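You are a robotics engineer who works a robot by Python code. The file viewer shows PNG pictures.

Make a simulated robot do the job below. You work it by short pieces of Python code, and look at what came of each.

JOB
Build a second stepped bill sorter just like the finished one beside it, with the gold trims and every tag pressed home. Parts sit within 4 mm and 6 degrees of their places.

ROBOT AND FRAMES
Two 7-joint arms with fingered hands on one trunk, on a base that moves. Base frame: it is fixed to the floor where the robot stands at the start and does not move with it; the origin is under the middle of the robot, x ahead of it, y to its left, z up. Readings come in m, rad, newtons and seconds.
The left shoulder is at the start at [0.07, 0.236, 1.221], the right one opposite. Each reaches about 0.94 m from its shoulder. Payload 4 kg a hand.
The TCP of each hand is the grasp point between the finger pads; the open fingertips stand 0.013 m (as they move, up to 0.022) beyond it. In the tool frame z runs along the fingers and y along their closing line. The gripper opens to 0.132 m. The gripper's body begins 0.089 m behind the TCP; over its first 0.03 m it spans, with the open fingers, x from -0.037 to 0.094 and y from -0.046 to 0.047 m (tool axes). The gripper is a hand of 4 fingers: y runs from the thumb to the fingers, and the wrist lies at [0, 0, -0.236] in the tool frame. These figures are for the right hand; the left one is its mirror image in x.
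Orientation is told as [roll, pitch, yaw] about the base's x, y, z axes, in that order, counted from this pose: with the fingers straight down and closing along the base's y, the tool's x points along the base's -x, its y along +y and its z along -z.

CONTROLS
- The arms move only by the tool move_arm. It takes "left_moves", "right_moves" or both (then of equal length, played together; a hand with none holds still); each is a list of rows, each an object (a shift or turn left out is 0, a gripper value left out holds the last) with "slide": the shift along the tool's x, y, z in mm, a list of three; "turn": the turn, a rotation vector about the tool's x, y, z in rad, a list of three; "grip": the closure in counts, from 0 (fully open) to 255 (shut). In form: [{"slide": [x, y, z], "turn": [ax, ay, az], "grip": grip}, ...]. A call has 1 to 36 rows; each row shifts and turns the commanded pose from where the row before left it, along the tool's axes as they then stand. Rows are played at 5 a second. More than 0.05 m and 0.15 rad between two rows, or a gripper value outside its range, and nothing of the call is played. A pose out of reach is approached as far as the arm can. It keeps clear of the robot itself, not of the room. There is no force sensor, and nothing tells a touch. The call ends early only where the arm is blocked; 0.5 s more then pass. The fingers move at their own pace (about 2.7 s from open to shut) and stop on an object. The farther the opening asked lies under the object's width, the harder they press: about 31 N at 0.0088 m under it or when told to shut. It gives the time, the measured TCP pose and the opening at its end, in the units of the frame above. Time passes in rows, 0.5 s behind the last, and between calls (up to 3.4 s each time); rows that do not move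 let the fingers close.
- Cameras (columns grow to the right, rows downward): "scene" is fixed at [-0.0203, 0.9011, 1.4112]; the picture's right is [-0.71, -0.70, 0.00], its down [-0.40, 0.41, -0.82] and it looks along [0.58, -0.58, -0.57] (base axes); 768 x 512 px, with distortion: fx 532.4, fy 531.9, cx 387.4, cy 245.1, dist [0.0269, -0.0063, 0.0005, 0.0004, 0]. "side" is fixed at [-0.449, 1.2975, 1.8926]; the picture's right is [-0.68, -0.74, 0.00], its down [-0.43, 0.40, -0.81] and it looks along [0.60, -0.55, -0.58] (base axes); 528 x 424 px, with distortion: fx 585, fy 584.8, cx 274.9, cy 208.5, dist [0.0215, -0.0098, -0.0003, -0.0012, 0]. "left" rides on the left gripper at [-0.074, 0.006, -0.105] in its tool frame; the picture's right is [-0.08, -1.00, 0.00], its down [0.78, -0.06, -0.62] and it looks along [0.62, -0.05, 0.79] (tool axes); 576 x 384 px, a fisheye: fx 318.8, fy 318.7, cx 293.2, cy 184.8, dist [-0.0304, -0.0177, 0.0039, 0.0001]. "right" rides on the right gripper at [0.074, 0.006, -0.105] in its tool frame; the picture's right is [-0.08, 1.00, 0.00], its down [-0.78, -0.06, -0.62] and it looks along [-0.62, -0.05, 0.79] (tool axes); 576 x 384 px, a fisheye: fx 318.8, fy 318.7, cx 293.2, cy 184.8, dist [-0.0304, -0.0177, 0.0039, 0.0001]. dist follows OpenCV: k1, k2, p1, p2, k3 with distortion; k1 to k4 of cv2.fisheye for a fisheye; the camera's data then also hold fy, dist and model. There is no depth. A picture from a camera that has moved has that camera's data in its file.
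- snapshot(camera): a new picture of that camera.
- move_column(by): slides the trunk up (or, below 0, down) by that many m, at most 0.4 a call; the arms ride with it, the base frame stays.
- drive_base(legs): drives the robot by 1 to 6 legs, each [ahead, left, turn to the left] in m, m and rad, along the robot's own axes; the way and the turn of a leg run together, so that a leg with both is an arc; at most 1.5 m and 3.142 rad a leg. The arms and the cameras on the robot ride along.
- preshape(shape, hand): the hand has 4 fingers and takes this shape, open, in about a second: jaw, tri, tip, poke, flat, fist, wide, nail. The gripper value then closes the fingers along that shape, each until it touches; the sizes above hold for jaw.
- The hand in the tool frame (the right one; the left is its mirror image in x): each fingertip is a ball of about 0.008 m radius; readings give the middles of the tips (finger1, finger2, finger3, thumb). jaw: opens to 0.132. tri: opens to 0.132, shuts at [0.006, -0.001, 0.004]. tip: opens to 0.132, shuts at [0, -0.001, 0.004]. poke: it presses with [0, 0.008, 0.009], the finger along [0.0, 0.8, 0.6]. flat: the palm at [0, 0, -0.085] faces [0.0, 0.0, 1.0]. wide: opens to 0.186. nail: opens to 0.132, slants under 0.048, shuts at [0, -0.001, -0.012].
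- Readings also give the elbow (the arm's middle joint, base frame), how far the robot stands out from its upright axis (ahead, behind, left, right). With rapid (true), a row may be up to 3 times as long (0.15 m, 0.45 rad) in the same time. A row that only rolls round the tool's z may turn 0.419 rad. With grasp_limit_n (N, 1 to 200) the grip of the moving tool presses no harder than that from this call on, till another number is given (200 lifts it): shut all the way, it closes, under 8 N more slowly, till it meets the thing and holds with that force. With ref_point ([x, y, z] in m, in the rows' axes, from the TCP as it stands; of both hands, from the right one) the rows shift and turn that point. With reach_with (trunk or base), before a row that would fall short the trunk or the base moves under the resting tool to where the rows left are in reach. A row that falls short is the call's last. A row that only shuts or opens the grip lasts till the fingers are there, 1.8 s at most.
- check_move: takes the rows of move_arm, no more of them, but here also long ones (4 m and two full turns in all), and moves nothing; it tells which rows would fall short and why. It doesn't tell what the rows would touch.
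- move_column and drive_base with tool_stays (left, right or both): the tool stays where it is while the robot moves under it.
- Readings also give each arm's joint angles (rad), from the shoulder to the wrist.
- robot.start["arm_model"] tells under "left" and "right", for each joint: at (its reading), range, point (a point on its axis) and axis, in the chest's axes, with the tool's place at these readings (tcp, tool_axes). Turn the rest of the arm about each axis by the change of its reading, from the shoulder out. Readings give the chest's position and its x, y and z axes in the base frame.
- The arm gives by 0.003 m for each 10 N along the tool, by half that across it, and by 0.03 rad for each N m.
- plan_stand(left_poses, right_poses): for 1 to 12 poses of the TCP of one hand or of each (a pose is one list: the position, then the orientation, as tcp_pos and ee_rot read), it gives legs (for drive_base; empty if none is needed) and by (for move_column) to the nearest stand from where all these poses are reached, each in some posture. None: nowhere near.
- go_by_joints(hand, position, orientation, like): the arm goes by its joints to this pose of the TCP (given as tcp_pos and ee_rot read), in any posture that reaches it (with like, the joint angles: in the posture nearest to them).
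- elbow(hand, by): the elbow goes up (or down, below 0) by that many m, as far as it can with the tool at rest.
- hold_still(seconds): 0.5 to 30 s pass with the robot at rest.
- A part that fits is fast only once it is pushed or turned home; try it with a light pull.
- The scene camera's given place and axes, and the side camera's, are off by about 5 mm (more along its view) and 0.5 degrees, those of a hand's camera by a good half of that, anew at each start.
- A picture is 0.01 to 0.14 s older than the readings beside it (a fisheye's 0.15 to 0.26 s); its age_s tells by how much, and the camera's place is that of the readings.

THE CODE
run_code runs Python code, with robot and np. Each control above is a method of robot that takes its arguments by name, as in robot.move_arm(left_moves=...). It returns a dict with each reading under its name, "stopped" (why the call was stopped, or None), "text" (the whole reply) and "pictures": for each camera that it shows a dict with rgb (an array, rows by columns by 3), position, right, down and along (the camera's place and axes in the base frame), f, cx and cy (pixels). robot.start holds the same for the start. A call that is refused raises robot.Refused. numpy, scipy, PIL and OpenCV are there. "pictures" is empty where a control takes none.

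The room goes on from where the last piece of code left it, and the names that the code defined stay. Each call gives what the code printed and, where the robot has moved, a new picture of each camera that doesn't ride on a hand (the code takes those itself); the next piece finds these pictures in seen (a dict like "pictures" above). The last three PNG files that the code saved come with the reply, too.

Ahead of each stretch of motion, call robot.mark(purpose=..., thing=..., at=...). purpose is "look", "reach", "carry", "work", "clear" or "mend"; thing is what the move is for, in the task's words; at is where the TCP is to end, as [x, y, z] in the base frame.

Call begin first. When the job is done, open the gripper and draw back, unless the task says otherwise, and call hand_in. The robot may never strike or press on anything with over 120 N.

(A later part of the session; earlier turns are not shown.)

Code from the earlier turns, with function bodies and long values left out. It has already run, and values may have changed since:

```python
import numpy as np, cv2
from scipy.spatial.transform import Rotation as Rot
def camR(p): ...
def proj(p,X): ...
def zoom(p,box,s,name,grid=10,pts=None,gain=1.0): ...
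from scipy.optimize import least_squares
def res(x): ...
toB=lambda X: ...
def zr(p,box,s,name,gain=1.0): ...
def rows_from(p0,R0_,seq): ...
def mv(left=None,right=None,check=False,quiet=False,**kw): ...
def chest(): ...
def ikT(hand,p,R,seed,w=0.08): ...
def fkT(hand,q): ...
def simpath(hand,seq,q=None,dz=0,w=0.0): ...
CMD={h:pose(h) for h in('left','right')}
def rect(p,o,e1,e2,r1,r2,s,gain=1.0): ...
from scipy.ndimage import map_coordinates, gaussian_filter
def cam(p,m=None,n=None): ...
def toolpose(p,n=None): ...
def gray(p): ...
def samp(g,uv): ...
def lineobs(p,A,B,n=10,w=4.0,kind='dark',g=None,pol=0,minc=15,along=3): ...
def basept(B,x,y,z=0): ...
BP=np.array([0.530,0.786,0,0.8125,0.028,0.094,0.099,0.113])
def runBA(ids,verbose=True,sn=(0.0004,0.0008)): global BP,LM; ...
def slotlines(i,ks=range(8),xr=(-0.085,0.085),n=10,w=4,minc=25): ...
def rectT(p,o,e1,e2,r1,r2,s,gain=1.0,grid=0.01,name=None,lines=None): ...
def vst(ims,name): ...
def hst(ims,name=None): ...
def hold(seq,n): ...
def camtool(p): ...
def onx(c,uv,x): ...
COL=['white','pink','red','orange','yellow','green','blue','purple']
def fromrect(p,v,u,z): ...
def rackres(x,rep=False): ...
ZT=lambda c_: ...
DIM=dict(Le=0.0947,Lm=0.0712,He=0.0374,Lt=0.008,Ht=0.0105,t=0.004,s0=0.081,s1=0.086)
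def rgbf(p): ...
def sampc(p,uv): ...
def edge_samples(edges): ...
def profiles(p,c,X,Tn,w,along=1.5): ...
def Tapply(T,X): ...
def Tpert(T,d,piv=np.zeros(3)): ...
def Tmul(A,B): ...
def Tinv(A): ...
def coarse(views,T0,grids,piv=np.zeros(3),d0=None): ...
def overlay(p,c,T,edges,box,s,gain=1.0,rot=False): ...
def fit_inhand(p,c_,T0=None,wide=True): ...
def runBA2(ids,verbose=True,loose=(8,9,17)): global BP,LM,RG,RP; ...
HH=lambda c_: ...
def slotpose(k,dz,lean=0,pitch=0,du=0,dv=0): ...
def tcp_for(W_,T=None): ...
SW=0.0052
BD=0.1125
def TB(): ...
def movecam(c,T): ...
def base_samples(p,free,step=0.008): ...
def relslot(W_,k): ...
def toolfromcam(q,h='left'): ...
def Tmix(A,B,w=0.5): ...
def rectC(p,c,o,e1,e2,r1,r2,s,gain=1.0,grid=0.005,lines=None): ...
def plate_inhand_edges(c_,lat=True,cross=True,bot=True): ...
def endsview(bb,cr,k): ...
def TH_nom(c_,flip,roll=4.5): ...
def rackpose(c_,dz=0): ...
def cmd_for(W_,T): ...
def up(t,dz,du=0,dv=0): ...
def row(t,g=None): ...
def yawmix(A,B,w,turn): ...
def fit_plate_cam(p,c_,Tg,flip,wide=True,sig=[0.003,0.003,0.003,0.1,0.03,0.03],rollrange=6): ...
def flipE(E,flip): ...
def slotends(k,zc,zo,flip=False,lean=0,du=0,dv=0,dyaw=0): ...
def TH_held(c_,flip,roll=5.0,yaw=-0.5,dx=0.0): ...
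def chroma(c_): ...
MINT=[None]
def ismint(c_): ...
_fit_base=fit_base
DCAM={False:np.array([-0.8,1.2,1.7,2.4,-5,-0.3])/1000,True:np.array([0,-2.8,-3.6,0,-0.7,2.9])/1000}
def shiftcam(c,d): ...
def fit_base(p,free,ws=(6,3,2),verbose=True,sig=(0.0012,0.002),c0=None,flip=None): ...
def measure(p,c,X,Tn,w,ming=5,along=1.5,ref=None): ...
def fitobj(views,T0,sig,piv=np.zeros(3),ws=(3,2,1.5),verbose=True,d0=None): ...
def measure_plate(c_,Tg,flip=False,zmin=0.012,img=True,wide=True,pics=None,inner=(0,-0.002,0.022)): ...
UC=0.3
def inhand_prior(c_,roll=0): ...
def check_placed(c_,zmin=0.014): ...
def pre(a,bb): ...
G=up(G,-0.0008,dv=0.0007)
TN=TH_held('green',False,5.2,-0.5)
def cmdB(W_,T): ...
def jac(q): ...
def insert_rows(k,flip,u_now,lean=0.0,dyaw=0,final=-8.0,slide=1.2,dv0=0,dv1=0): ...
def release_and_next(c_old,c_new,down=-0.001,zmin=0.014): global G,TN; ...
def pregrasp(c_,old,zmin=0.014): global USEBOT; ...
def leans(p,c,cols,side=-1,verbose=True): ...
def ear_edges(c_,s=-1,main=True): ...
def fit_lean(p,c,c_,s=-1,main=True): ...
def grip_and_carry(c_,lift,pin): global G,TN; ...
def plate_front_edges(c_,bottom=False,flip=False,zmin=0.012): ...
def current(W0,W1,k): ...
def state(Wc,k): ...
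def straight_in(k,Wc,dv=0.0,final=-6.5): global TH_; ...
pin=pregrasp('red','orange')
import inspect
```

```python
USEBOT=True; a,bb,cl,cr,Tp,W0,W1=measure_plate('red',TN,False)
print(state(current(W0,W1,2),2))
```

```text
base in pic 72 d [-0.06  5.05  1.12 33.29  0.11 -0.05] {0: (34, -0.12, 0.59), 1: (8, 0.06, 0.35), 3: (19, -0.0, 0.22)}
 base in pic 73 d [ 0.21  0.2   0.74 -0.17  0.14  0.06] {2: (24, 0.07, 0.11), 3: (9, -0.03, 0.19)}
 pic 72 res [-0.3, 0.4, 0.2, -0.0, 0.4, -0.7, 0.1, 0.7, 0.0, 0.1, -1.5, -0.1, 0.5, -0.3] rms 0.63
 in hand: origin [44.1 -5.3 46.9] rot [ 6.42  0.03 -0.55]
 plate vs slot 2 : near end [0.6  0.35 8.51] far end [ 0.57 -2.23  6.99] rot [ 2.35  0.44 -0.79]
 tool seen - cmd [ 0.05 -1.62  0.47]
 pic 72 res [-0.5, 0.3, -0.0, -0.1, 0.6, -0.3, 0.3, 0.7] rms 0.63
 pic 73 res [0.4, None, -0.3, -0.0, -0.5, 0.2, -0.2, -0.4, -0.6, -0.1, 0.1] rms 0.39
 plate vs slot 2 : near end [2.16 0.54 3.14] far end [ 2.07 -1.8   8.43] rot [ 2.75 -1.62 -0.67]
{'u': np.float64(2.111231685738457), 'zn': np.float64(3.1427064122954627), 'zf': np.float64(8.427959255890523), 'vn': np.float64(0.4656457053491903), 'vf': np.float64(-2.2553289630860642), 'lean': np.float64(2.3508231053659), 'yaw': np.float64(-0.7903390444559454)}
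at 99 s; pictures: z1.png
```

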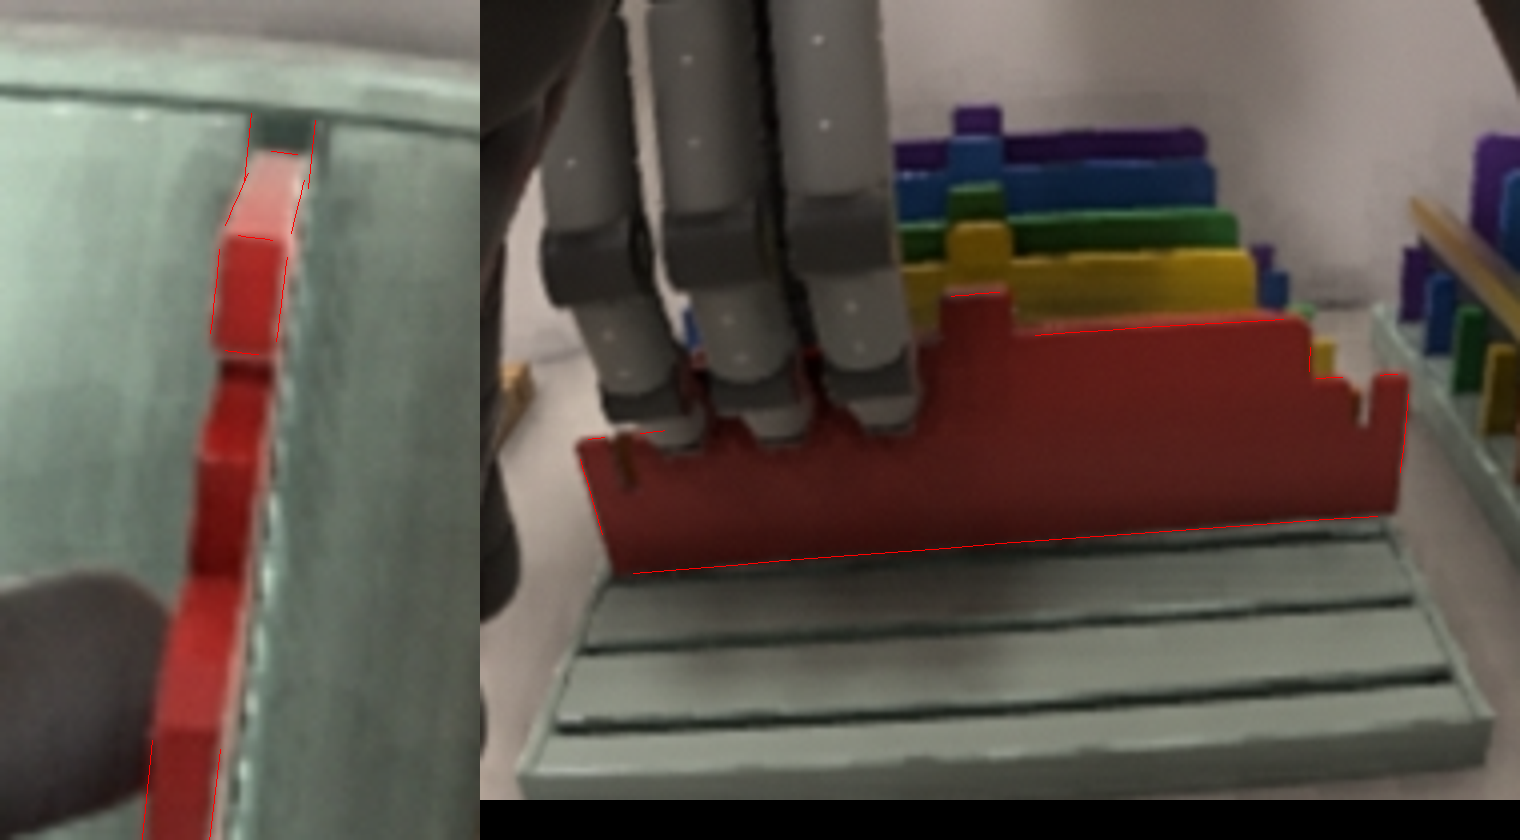

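```python
print(DCAM)
c0=shiftcam(cam(a),DCAM[False]*0.8)
E=[]
for k in range(8):
    for s in(-1,1): E.append(((-0.0957,(k-3.5)*BP[4]+s*SW/2,0),(0.0957,(k-3.5)*BP[4]+s*SW/2,0),20))
    E.append(((-0.0957,(k-3.5)*BP[4]-SW/2,0),(-0.0957,(k-3.5)*BP[4]+SW/2,0),2))
hst([overlay(a,c0,TB(),E,(60,0,540,200),3,1.4)],'z1.png');hst([overlay(a,cl,TB(),E,(60,0,540,200),3,1.4)],'z2.png')
```

```text
{False: array([-0.0008,  0.0012,  0.0017,  0.0024, -0.005 , -0.0003]), True: array([ 0.    , -0.0028, -0.0036,  0.    , -0.0007,  0.0029])}
at 99 s; pictures: z1.png, z2.png
```

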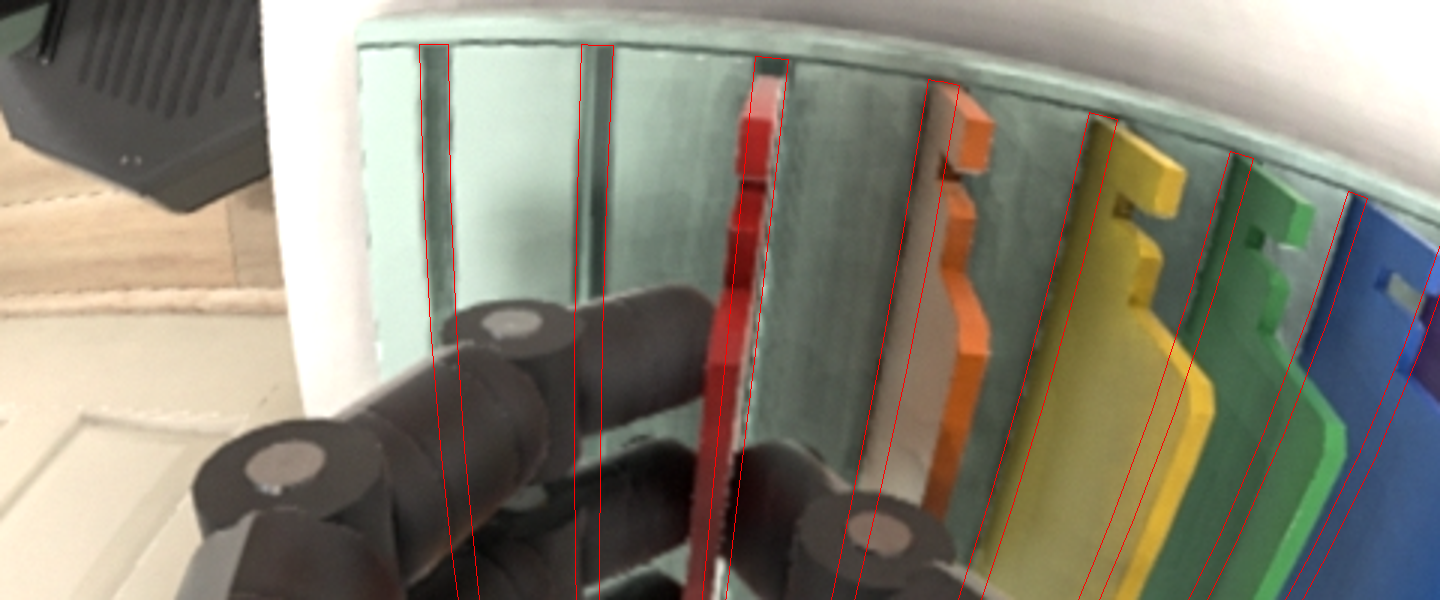

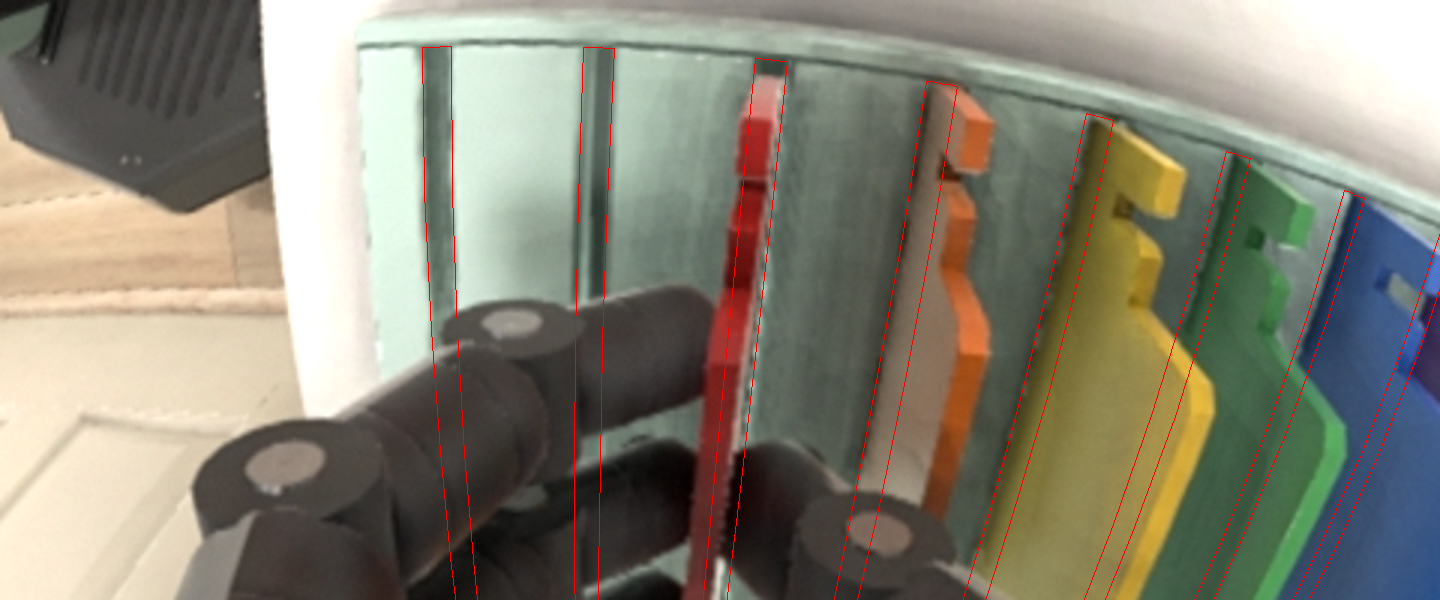

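```python
W0b=Tmul(toolfromcam(c0),Tp); relslot(W0b,2)
EF=plate_front_edges('red',False,False,0.012); EI=flipE(plate_inhand_edges('red',True,False),False)
W1b=fitobj([(a,c0,EI,0.5),(bb,cr,EF,0.4,(0,-0.002,0.022))],W0b,[0.002,0.003,0.002,0.05,0.02,0.03],ws=(4,2,1.5)); relslot(W1b,2)
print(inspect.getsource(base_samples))
hst([zoom(a,(200,0,360,130),8)],'z1.png') if False else None
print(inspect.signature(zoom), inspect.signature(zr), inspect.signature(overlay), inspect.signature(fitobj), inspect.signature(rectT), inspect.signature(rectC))
```

```text
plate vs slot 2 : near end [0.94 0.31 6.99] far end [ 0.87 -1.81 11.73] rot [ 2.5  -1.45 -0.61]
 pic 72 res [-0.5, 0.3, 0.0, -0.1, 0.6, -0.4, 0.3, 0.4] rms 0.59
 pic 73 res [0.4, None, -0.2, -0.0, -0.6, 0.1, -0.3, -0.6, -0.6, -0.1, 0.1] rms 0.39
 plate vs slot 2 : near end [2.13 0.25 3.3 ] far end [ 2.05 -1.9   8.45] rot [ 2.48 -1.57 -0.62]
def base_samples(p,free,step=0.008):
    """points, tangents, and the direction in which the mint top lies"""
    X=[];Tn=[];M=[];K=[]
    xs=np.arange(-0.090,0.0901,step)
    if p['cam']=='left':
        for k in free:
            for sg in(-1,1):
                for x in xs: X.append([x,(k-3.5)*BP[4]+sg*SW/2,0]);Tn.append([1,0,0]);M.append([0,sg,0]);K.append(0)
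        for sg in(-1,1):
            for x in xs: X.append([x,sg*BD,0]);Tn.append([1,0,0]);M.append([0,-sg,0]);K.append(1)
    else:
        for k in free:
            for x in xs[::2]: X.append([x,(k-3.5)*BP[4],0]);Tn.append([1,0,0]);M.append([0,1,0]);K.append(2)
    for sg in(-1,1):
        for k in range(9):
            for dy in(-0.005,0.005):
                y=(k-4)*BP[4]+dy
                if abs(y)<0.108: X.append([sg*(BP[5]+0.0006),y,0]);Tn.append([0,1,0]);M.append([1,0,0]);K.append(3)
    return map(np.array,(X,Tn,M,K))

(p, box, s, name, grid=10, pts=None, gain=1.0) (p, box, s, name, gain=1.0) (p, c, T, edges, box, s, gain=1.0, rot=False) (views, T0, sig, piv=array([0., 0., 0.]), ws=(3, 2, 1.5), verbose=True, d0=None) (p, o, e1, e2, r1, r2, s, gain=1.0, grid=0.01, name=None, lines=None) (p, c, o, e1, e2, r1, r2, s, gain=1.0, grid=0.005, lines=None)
at 99 s; pictures: none, as the robot has not moved
```

```python
Wc=current(Tmix(W0,W0b,0.7),W1b,2); print(state(Wc,2))
TH_=Tmul(Tinv(CMD['left']),Wc)
mv(left=[row(tcp_for(slotends(2,2.4,7.4,False,lean=2.3,du=UC+1.0,dv=0.0,dyaw=0.0)))])
```

```text
{'u': np.float64(2.093724575427891), 'zn': np.float64(3.303209328047983), 'zf': np.float64(8.453443275751118), 'vn': np.float64(0.3426582031557206), 'vf': np.float64(-1.965282261938383), 'lean': np.float64(2.4553946905718806), 'yaw': np.float64(-0.6647848309598836)}
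left T [0.4861 0.7436 0.8674] rpyT [   3.78    1.43 -179.7 ] gap 0.0002 q [1.688, 0.52, -2.037, 1.665, -1.129, 0.126, 0.012] elb [0.22 0.71 1.29]
   err mm [-3.   0.8 -0.6] deg [-0.01  0.18  0.03] rows 1 t 100.0
at 100 s; pictures: scene, side
```

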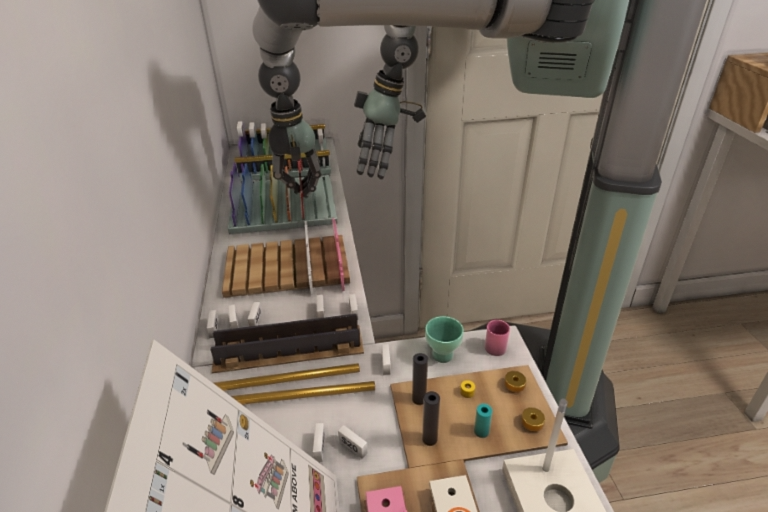

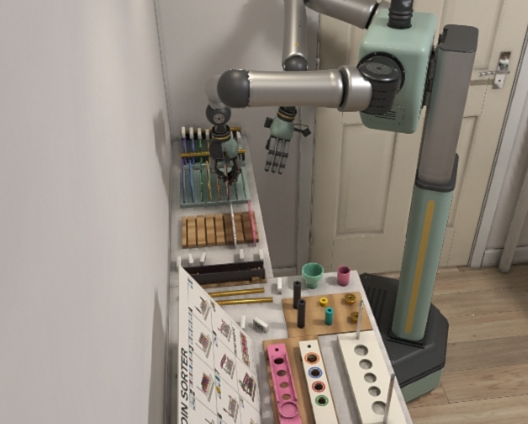

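```python
_fb=fit_base
def fit_base(p,free,ws=(6,3,2),verbose=True,sig=(0.0012,0.002),c0=None,flip=None):
    c=cam(p) if c0 is None else c0
    if flip is not None: c=shiftcam(c,DCAM[flip]*0.8)
    X=basept(BP,*np.meshgrid(np.linspace(-0.085,0.085,12),(np.arange(8)-4)*BP[4]+0.002)).reshape(-1,3); uv=proj(c,X)
    H,W=p['rgb'].shape[:2]; uv=uv[(uv[:,0]>0)&(uv[:,0]<W)&(uv[:,1]>0)&(uv[:,1]<H)]; col=sampc(p,uv); ch=chroma(col)
    good=(np.linalg.norm(ch-chroma([160,180,165]),axis=1)<0.09)&(col[:,1]>100); MINT[0]=np.median(ch[good],0)
    return _fit_base(p,free,ws,verbose,sig,c)
def _fit_base(p,free,ws=(6,3,2),verbose=True,sig=(0.0012,0.002),c0=None):
    c=cam(p) if c0 is None else c0; X,Tn,M,K=base_samples(p,free); T0=TB(); d=np.zeros(6); s_=np.r_[[sig[0]]*3,[sig[1]]*3]
    def cm(d):
        q=dict(c); R=camR(c); q['position']=c['position']+d[:3]@R; q['right'],q['down'],q['along']=Rot.from_rotvec(d[3:]).as_matrix().T@R; return q
    Xw=Tapply(T0,X); Tw=Tn@T0[1].T; Mw=M@T0[1].T
    for w in ws:
        q=cm(d); uv=proj(q,Xw); t=proj(q,Xw+Tw*0.0005)-uv; t/=np.linalg.norm(t,axis=1)[:,None]; nn=np.c_[-t[:,1],t[:,0]]
        nn*=np.sign(((proj(q,Xw+Mw*0.0005)-uv)*nn).sum(1))[:,None]
        xs=np.arange(-w-4,w+4.01,0.25); al=np.linspace(-2,2,5)
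        pr=sampc(p,uv[:,None,None]+xs[None,:,None,None]*nn[:,None,None]+al[None,None,:,None]*t[:,None,None]).mean(2)
        H,W=p['rgb'].shape[:2]; ok=(uv[:,0]>6)&(uv[:,0]<W-7)&(uv[:,1]>3)&(uv[:,1]<H-4); off=np.zeros(len(X)); win=np.where(abs(xs)<=w)[0]
        for j in np.where(ok)[0]:
            g_=gaussian_filter(pr[j,:,1],1.5)
            if K[j]==0:
                dd=np.gradient(g_,0.25); i=win[np.argmax(dd[win])]
                ok[j]=dd[i]>7 and ismint(pr[j,i+12]) and pr[j,i-10,1]>=pr[j,i-10,0]*0.97 and pr[j,i-10,1]>=pr[j,i-10,2]*0.97 and i not in(win[0],win[-1])
            elif K[j]==1:
                h_=gaussian_filter((pr[j,:,1]-pr[j,:,0])*2+pr[j,:,1]*0.5,1.5); dd=np.gradient(h_,0.25); i=win[np.argmax(dd[win])]
                ok[j]=dd[i]>7 and ismint(pr[j,i+12]) and pr[j,i-12].min()>60 and i not in(win[0],win[-1])
            else:
                dd=gaussian_filter(g_,6)-g_; i=win[np.argmax(dd[win])]
                ok[j]=dd[i]>(5 if K[j]==2 else 3) and ismint(pr[j,i+(14 if K[j]==2 else 8)]) and ismint(pr[j,i-(14 if K[j]==2 else 8)]) and i not in(win[0],win[-1])
            ww=np.maximum(dd[i-4:i+5]-0.6*dd[i],0); off[j]=ww@xs[i-4:i+5]/max(ww.sum(),1e-9)
        m=uv+nn*off[:,None]; sg=np.where(K==1,1.2,0.5)
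        def f(d):   # robust on the picture, plain Gaussian on the prior
            r=(((proj(cm(d),Xw)-m)*nn).sum(1)/sg)[ok]; fs=1.5 if w<4 else 4
            return np.r_[np.sign(r)*fs*np.sqrt(np.log1p((r/fs)**2))*0.7,d/s_]
        d=least_squares(f,d,x_scale=s_).x
    e=((proj(cm(d),Xw)-m)*nn).sum(1)
    if verbose: print(' base in pic',p['id'],'d',np.round(d*1000,2),{int(k):(int((ok&(K==k)).sum()),round(float(np.median(e[ok&(K==k)])),2),round(float(e[ok&(K==k)].std()),2)) for k in set(K[ok])})
    q=cm(d); q['dbg']=m[ok]; return q
USEBOT=True; a,bb,cl,cr,Tp,W0,W1=measure_plate('red',Tp,False)
print(state(current(W0,W1,2),2))
```

```text
base in pic 74 d [-0.92 -0.19 -0.23  0.41 -2.66  3.56] {0: (31, -0.25, 0.58), 1: (8, 0.12, 0.43), 3: (16, 0.12, 0.56)}
 base in pic 75 d [-0.08  0.22  0.3  -0.19 -0.1   0.04] {2: (24, 0.1, 0.12), 3: (10, 0.09, 0.38)}
 pic 74 res [-0.4, 0.3, 0.2, -0.1, 0.6, -0.7, 0.2, 0.7, 0.0, 0.1, -1.4, -0.0, 0.5, -0.3] rms 0.64
 in hand: origin [44.1 -5.3 46.9] rot [ 6.42  0.06 -0.56]
 plate vs slot 2 : near end [ 1.01 -0.09  6.77] far end [ 0.96 -0.29 11.1 ] rot [ 2.54 -1.31 -0.03]
 tool seen - cmd [-0.25 -1.98  1.25]
 pic 74 res [-0.6, 0.2, 0.0, -0.2, 0.6, -0.5, 0.4, 0.4] rms 0.61
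 pic 75 res [0.6, None, -0.3, -0.1, -0.9, -0.4, -0.2, -0.5, -0.5, -0.2, 0.2] rms 0.46
 plate vs slot 2 : near end [ 2.   -0.02  3.19] far end [ 1.93 -0.19  8.14] rot [ 2.67 -1.5  -0.02]
{'u': np.float64(1.9648215153249549), 'zn': np.float64(3.1940911916903563), 'zf': np.float64(8.138856477850382), 'vn': np.float64(-0.06842749645539348), 'vf': np.float64(-0.2865888650137802), 'lean': np.float64(2.539971483087366), 'yaw': np.float64(-0.03283129495941656)}
at 100 s; pictures: z1.png
```

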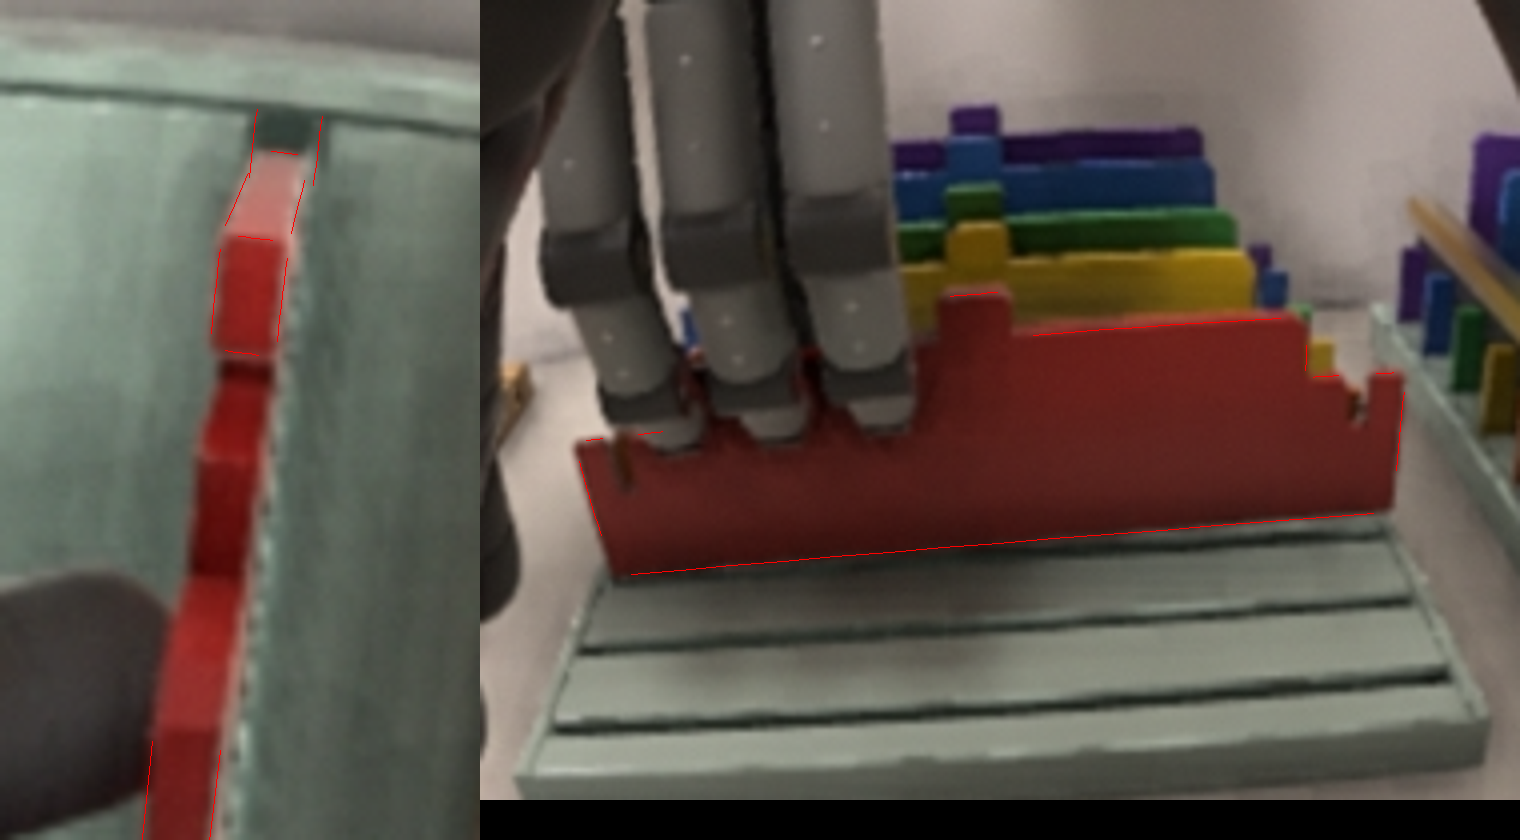

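```python
straight_in(2,current(W0,W1,2),dv=0.05)
```

```text
{'u': 1.96, 'zn': 3.19, 'zf': 8.14, 'vn': -0.07, 'vf': -0.29, 'lean': 2.54, 'yaw': -0.03}
left T [0.4881 0.7423 0.8565] rpyT [   3.78    0.23 -179.64] gap 0.0002 q [1.667, 0.494, -2.046, 1.635, -1.133, 0.119, 0.01] elb [0.23 0.72 1.29]
   err mm [ 0.  -0.6 -0.5] deg [-0.03 -0.11  0.04] rows 7 t 101.6
at 102 s; pictures: scene, side
```

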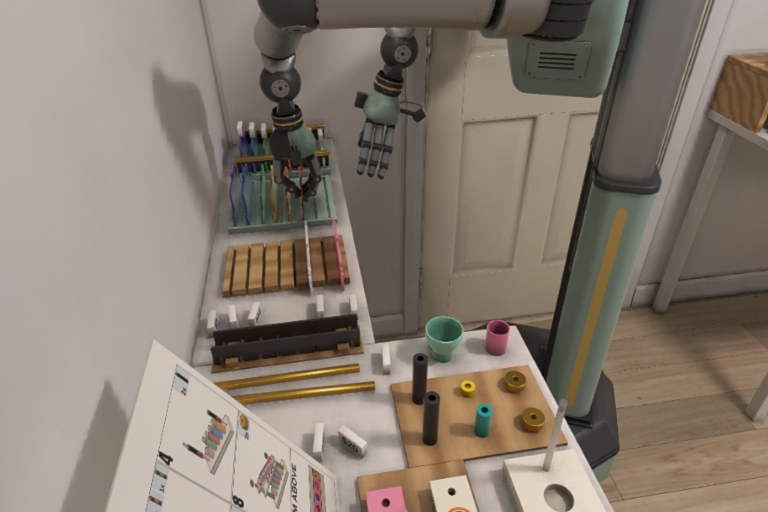

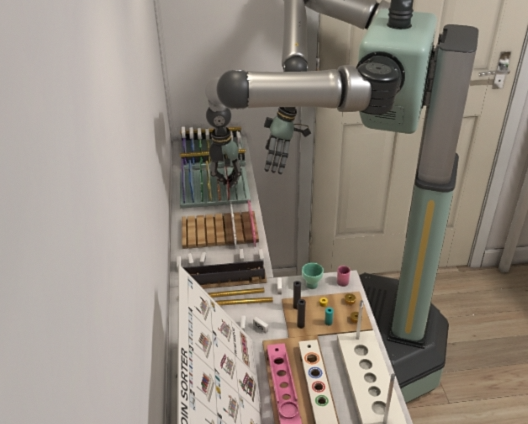

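```python
USEBOT=False; _=measure_plate('red',Tp,False,zmin=0.014)
```

```text
base in pic 76 d [-1.04 -0.11  1.01  1.78 -0.28  0.59] {0: (27, 0.05, 0.6), 1: (7, -0.53, 0.41), 3: (19, 0.03, 0.59)}
 base in pic 77 d [-0.2   0.18  0.31 -0.16 -0.22  0.  ] {2: (24, 0.1, 0.27), 3: (10, 0.2, 0.48)}
 pic 76 res [0.2, 0.5, 0.1, 0.2, -0.3, -0.3, 0.1, 0.0, 0.4, -1.1, -0.0, 0.2, -0.3] rms 0.54
 in hand: origin [44.  -5.1 47.3] rot [ 6.54  0.4  -0.9 ]
 plate vs slot 2 : near end [-1.16 -1.12 -5.57] far end [-1.16 -1.51 -6.86] rot [ 2.63  0.39 -0.13]
 tool seen - cmd [-0.2  -3.24 -1.5 ]
 pic 76 res [-0.3, 0.5, 0.1, 0.1, 0.3, -0.3, -0.1, 0.1] rms 0.58
 pic 77 res [-0.1, None, 0.1, 0.1, -0.5, -1.3, 0.4, -0.2, -1.3] rms 0.52
 plate vs slot 2 : near end [-0.19 -1.04 -5.65] far end [-0.22 -1.29 -2.33] rot [ 2.76 -1.01 -0.05]
at 102 s; pictures: z1.png
```

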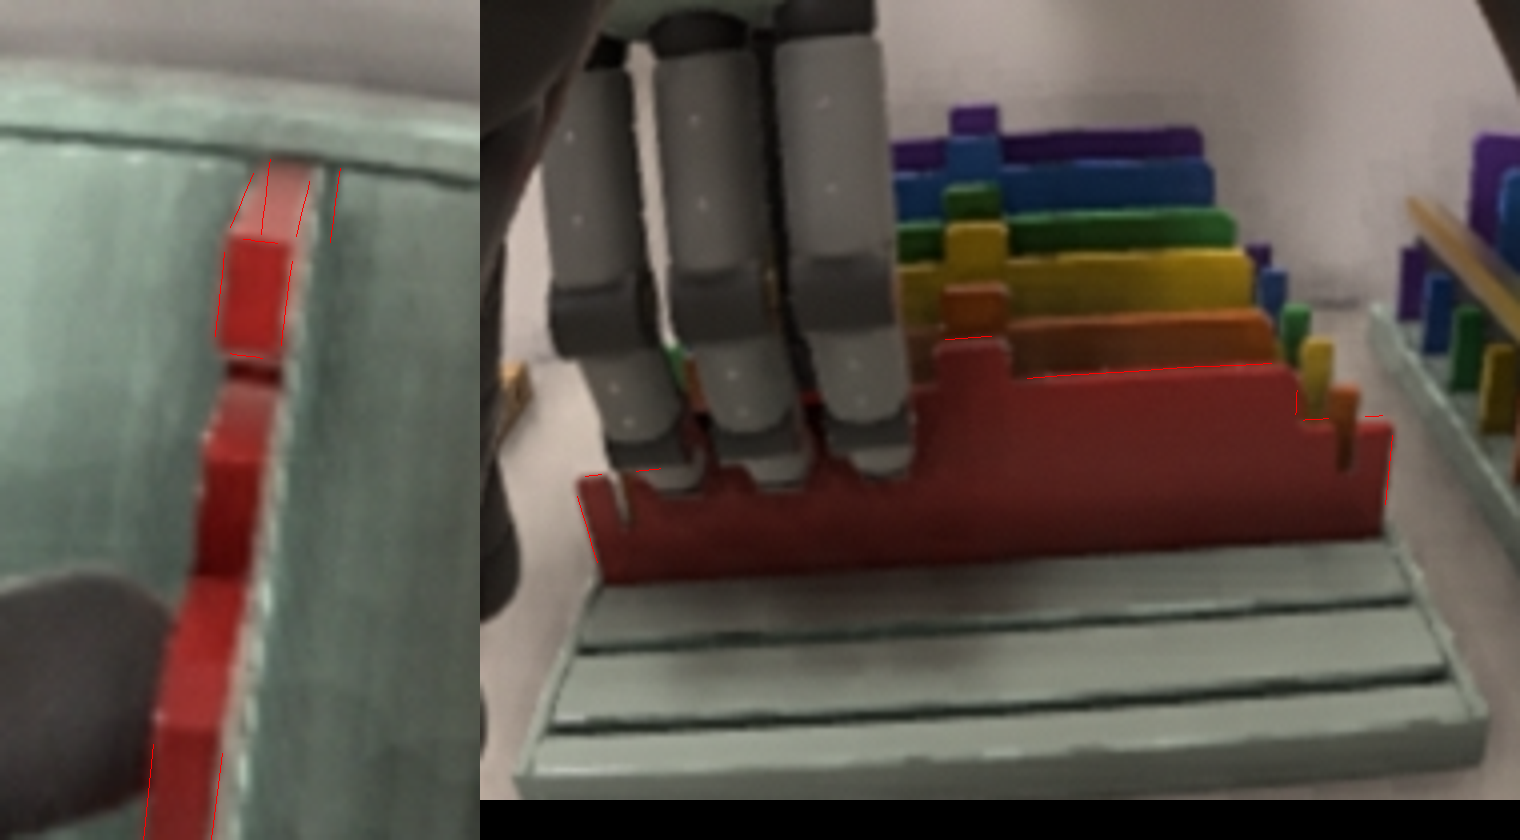

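```python
release_and_next('red','pink',down=-0.0015)
```

```text
left T [0.2529 0.6828 0.8472] rpyT [  5.39   0.06 179.84] gap 0.0095 q [1.698, 1.185, -2.129, 2.105, -1.185, -0.089, -0.26] elb [0.01 0.64 1.28]
   err mm [-1.4 -2.2 -1.7] deg [-0.09 -0.06  0.26] rows 10 t 107.0
at 107 s; pictures: scene, side
```

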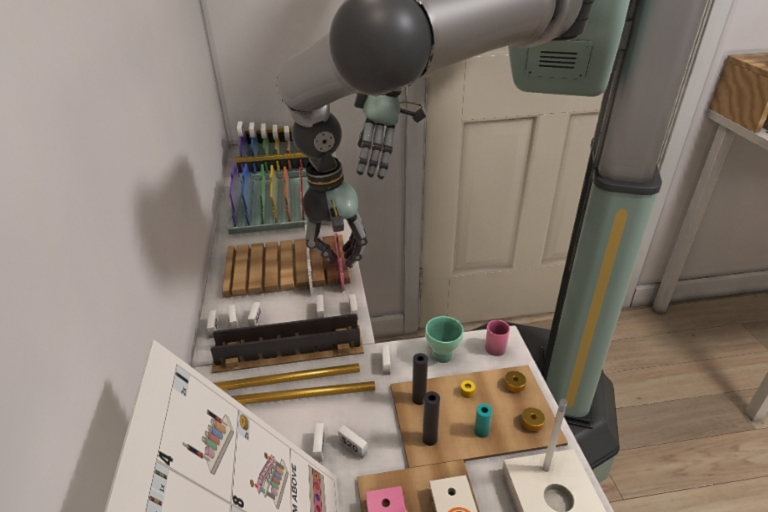

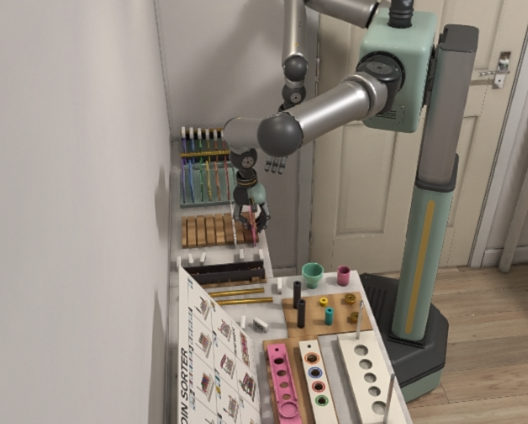

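```python
USEBOT=False; pin=pregrasp('pink','red')
```

```text
plate vs slot 2 : near end [-0.03 -1.83 -8.58] far end [-0.03 -1.84 -8.63] rot [ 0.03  0.02 -0.  ]
 pic 79 res [0.2, 0.1, -0.1, 0.1, 0.0, -0.2, 0.0, 0.0, 0.3, -0.6, -0.1, -0.4, 0.6, -0.1] rms 0.45
 in hand: origin [43.4 -6.9 39.9] rot [ 6.02 -0.63 -0.2 ]
nominal [42.  -4.5 44.3] pinch [ 0.9 -2.9  0.6]
at 107 s; pictures: z1.png
```

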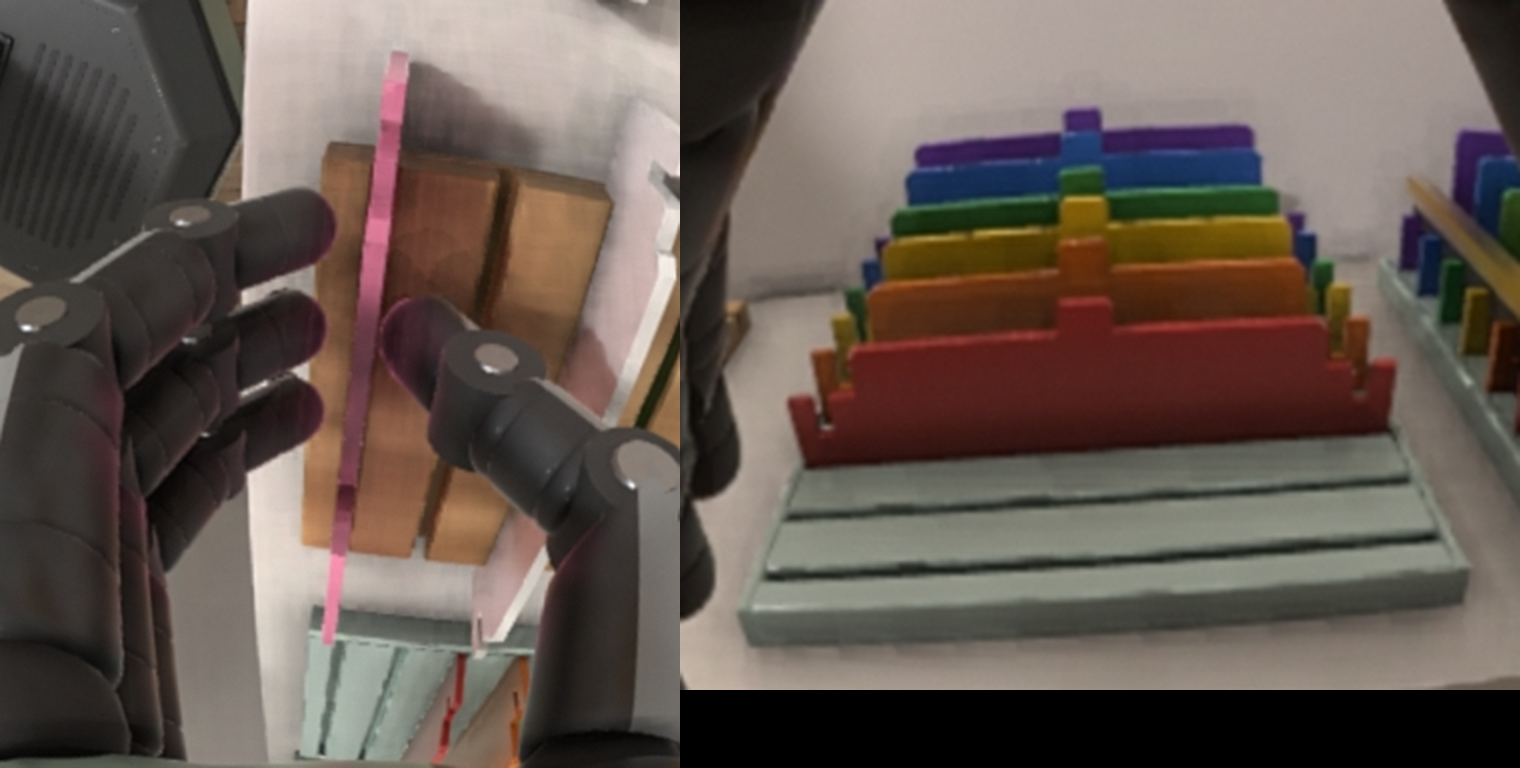

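```python
grip_and_carry('pink', lambda G,hov:[up(G,0.042), up(hov,0.032,du=-0.07,dv=-0.003)], pin)
```

```text
gap 0.0007
left T [0.4881 0.7155 0.8632] rpyT [  3.55   1.6  179.5 ] gap 0.0017 q [1.642, 0.539, -1.977, 1.745, -1.164, 0.054, 0.058] elb [0.22 0.71 1.28]
   err mm [-1.5  1.  -0.7] deg [ 0.05  0.06 -0.07] rows 13 t 111.0
at 111 s; pictures: scene, side
```

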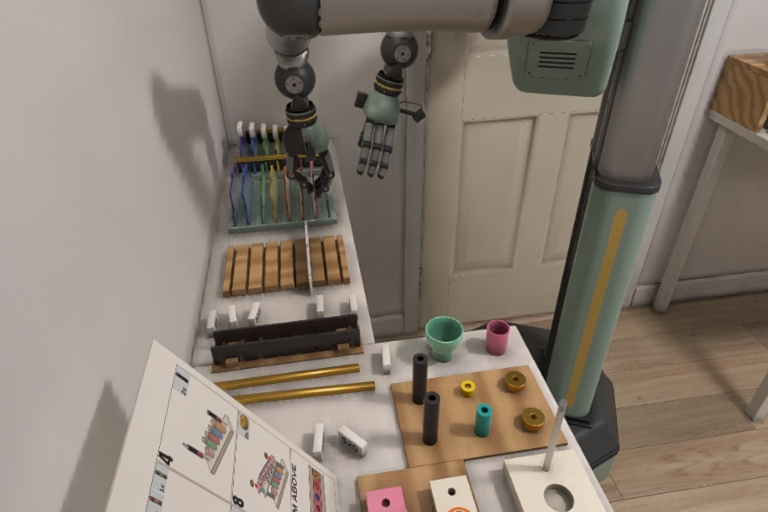

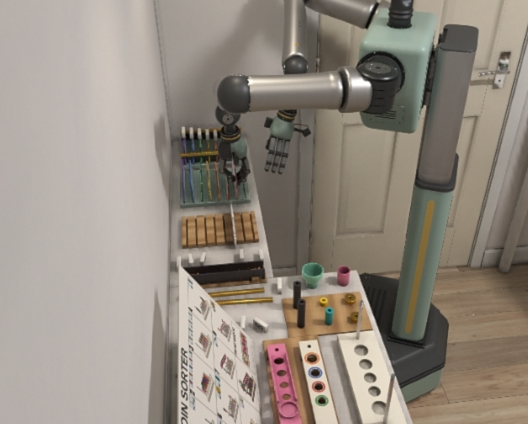

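```python
USEBOT=True; a,bb,cl,cr,Tp,W0,W1=measure_plate('pink',TN,False)
print({k:round(float(x),2) for k,x in state(current(W0,W1,1),1).items()})
```

```text
base in pic 80 d [-0.03 -3.91  1.69  2.92 -0.75  1.39] {0: (19, -0.42, 0.69), 1: (1, -1.3, 0.0), 3: (20, -0.03, 0.33)}
 base in pic 81 d [ 0.06  0.22  0.24 -0.19  0.04  0.02] {2: (12, 0.14, 0.12), 3: (6, -0.07, 0.46)}
 pic 80 res [-0.2, 0.1, 0.0, -0.3, 0.7, -0.2, 0.1, 0.9, -0.1, 0.9, -0.5, 0.1, 0.1, -0.0] rms 0.56
 in hand: origin [42.1 -5.4 42.5] rot [6.52 1.22 0.01]
 plate vs slot 1 : near end [-1.55  0.32  3.55] far end [-1.55  0.07  4.07] rot [ 2.83 -0.16 -0.07]
 tool seen - cmd [-1.52 -1.49 -4.11]
 pic 80 res [0.4, 0.4, -0.2, 0.2, 1.8, 0.2, -0.2, 1.0] rms 0.71
 pic 81 res [0.0, None, -0.3, 0.0, 0.0, 0.2, 1.1, 0.9, -0.3, -0.2] rms 0.56
 plate vs slot 1 : near end [-0.46 -0.79  4.46] far end [-0.52 -1.36  8.92] rot [ 1.2  -1.35 -0.16]
{'u': -0.49, 'zn': 4.46, 'zf': 8.92, 'vn': 0.18, 'vf': -0.17, 'lean': 2.83, 'yaw': -0.07}
at 111 s; pictures: z1.png
```

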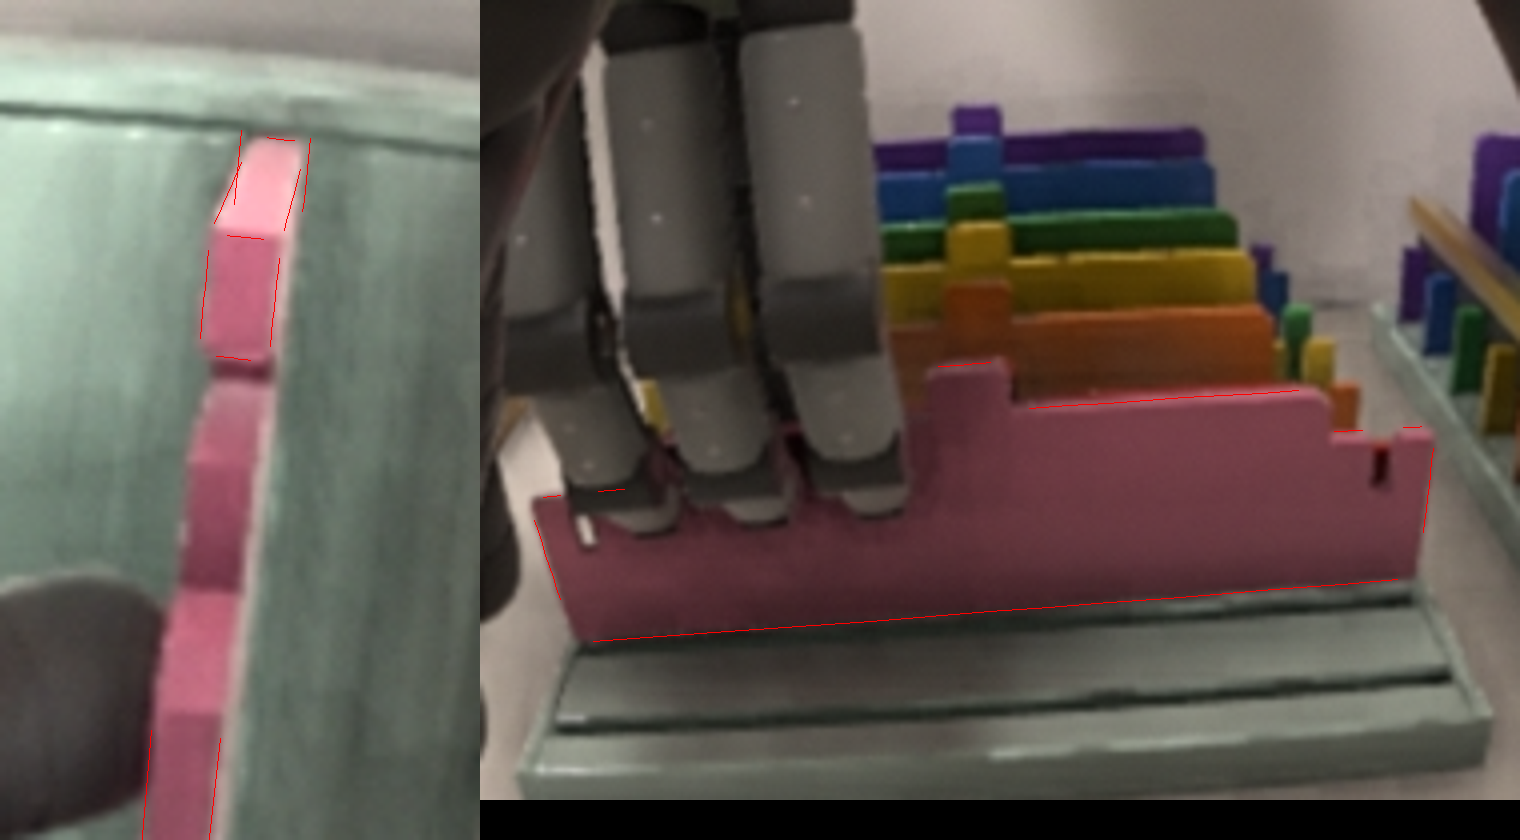

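```python
c0=shiftcam(cam(a),DCAM[False]*0.8)
hst([overlay(a,c0,TB(),E,(100,0,540,160),3.5,1.2)],'z1.png');hst([overlay(a,cl,TB(),E,(100,0,540,160),3.5,1.2)],'z2.png')
relslot(Tmul(toolfromcam(c0),Tp),1)
print(toolpose(a)[0]-CMD['left'][0])
```

```text
Traceback (most recent call last):
  File "code108", line 2, in <module>
    hst([overlay(a,c0,TB(),E,(100,0,540,160),3.5,1.2)],'z1.png');hst([overlay(a,cl,TB(),E,(100,0,540,160),3.5,1.2)],'z2.png')
         ~~~~~~~^^^^^^^^^^^^^^^^^^^^^^^^^^^^^^^^^^^^^
  File "code30", line 73, in overlay
    I=Image.fromarray(np.clip(p['rgb']*gain,0,255).astype(np.uint8)).crop(box).resize(((x1-x0)*s,(y1-y0)*s),Image.BICUBIC); d=ImageDraw.Draw(I)
TypeError: 'float' object cannot be interpreted as an integer
at 111 s; pictures: none, as the robot has not moved
```

```python
hst([overlay(a,c0,TB(),E,(120,0,500,160),4,1.2)],'z1.png');hst([overlay(a,cl,TB(),E,(120,0,500,160),4,1.2)],'z2.png')
relslot(Tmul(toolfromcam(c0),Tp),1)
print(toolpose(a)[0]-CMD['left'][0])
```

```text
plate vs slot 1 : near end [0.77 0.8  7.4 ] far end [0.76 0.89 8.45] rot [ 2.82 -0.32  0.03]
[-0.0008  0.0002  0.0004]
at 111 s; pictures: z1.png, z2.png
```

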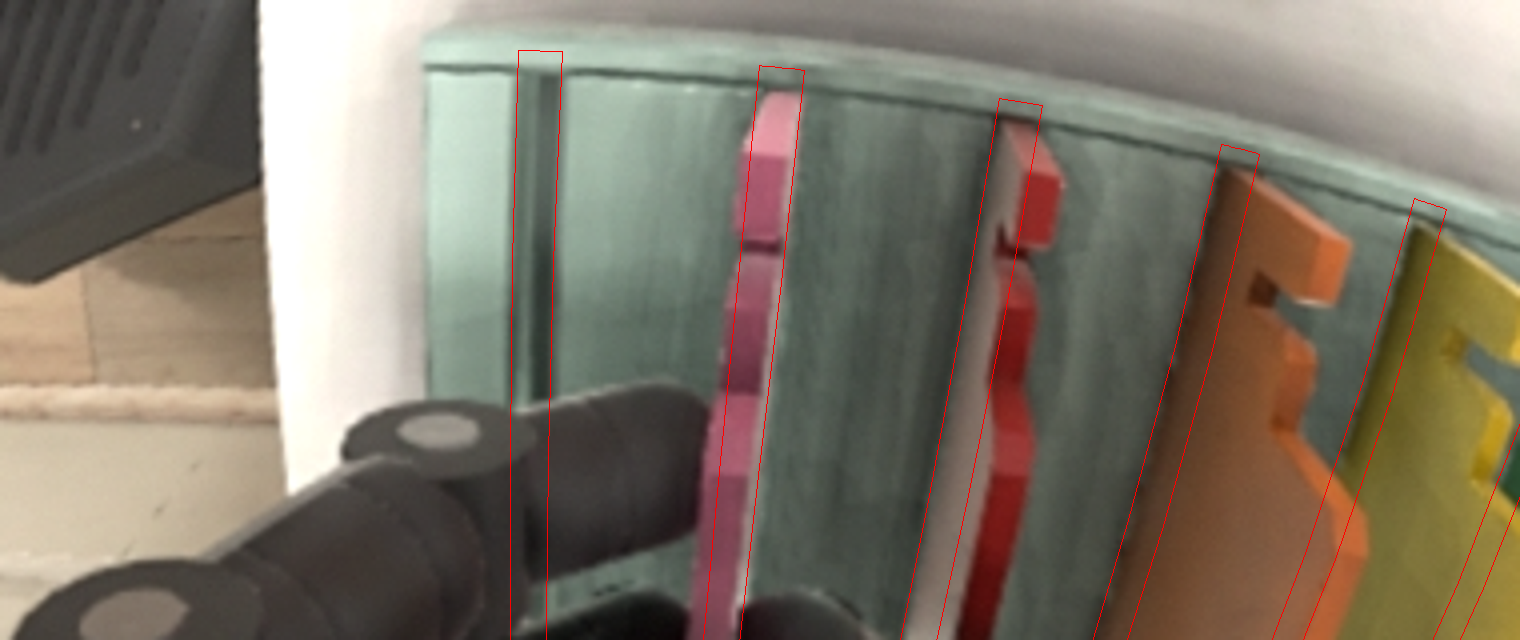

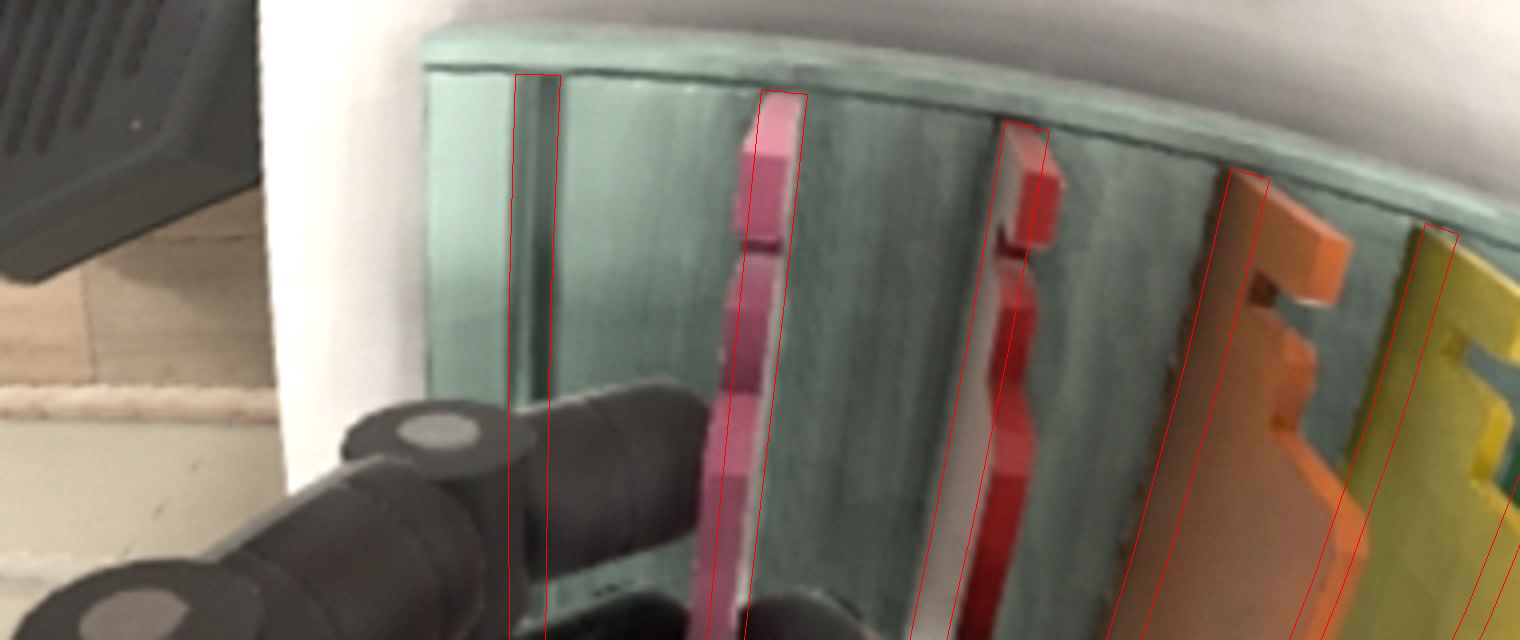

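```python
zoom(a,(215,5,400,45),8,'z1.png',grid=5,gain=1.2)
zoom(a,(390,25,520,90),10,'z2.png',grid=5,gain=1.2)
print(BD,SW)
```

```text
0.1125 0.0052
at 111 s; pictures: z1.png, z2.png
```

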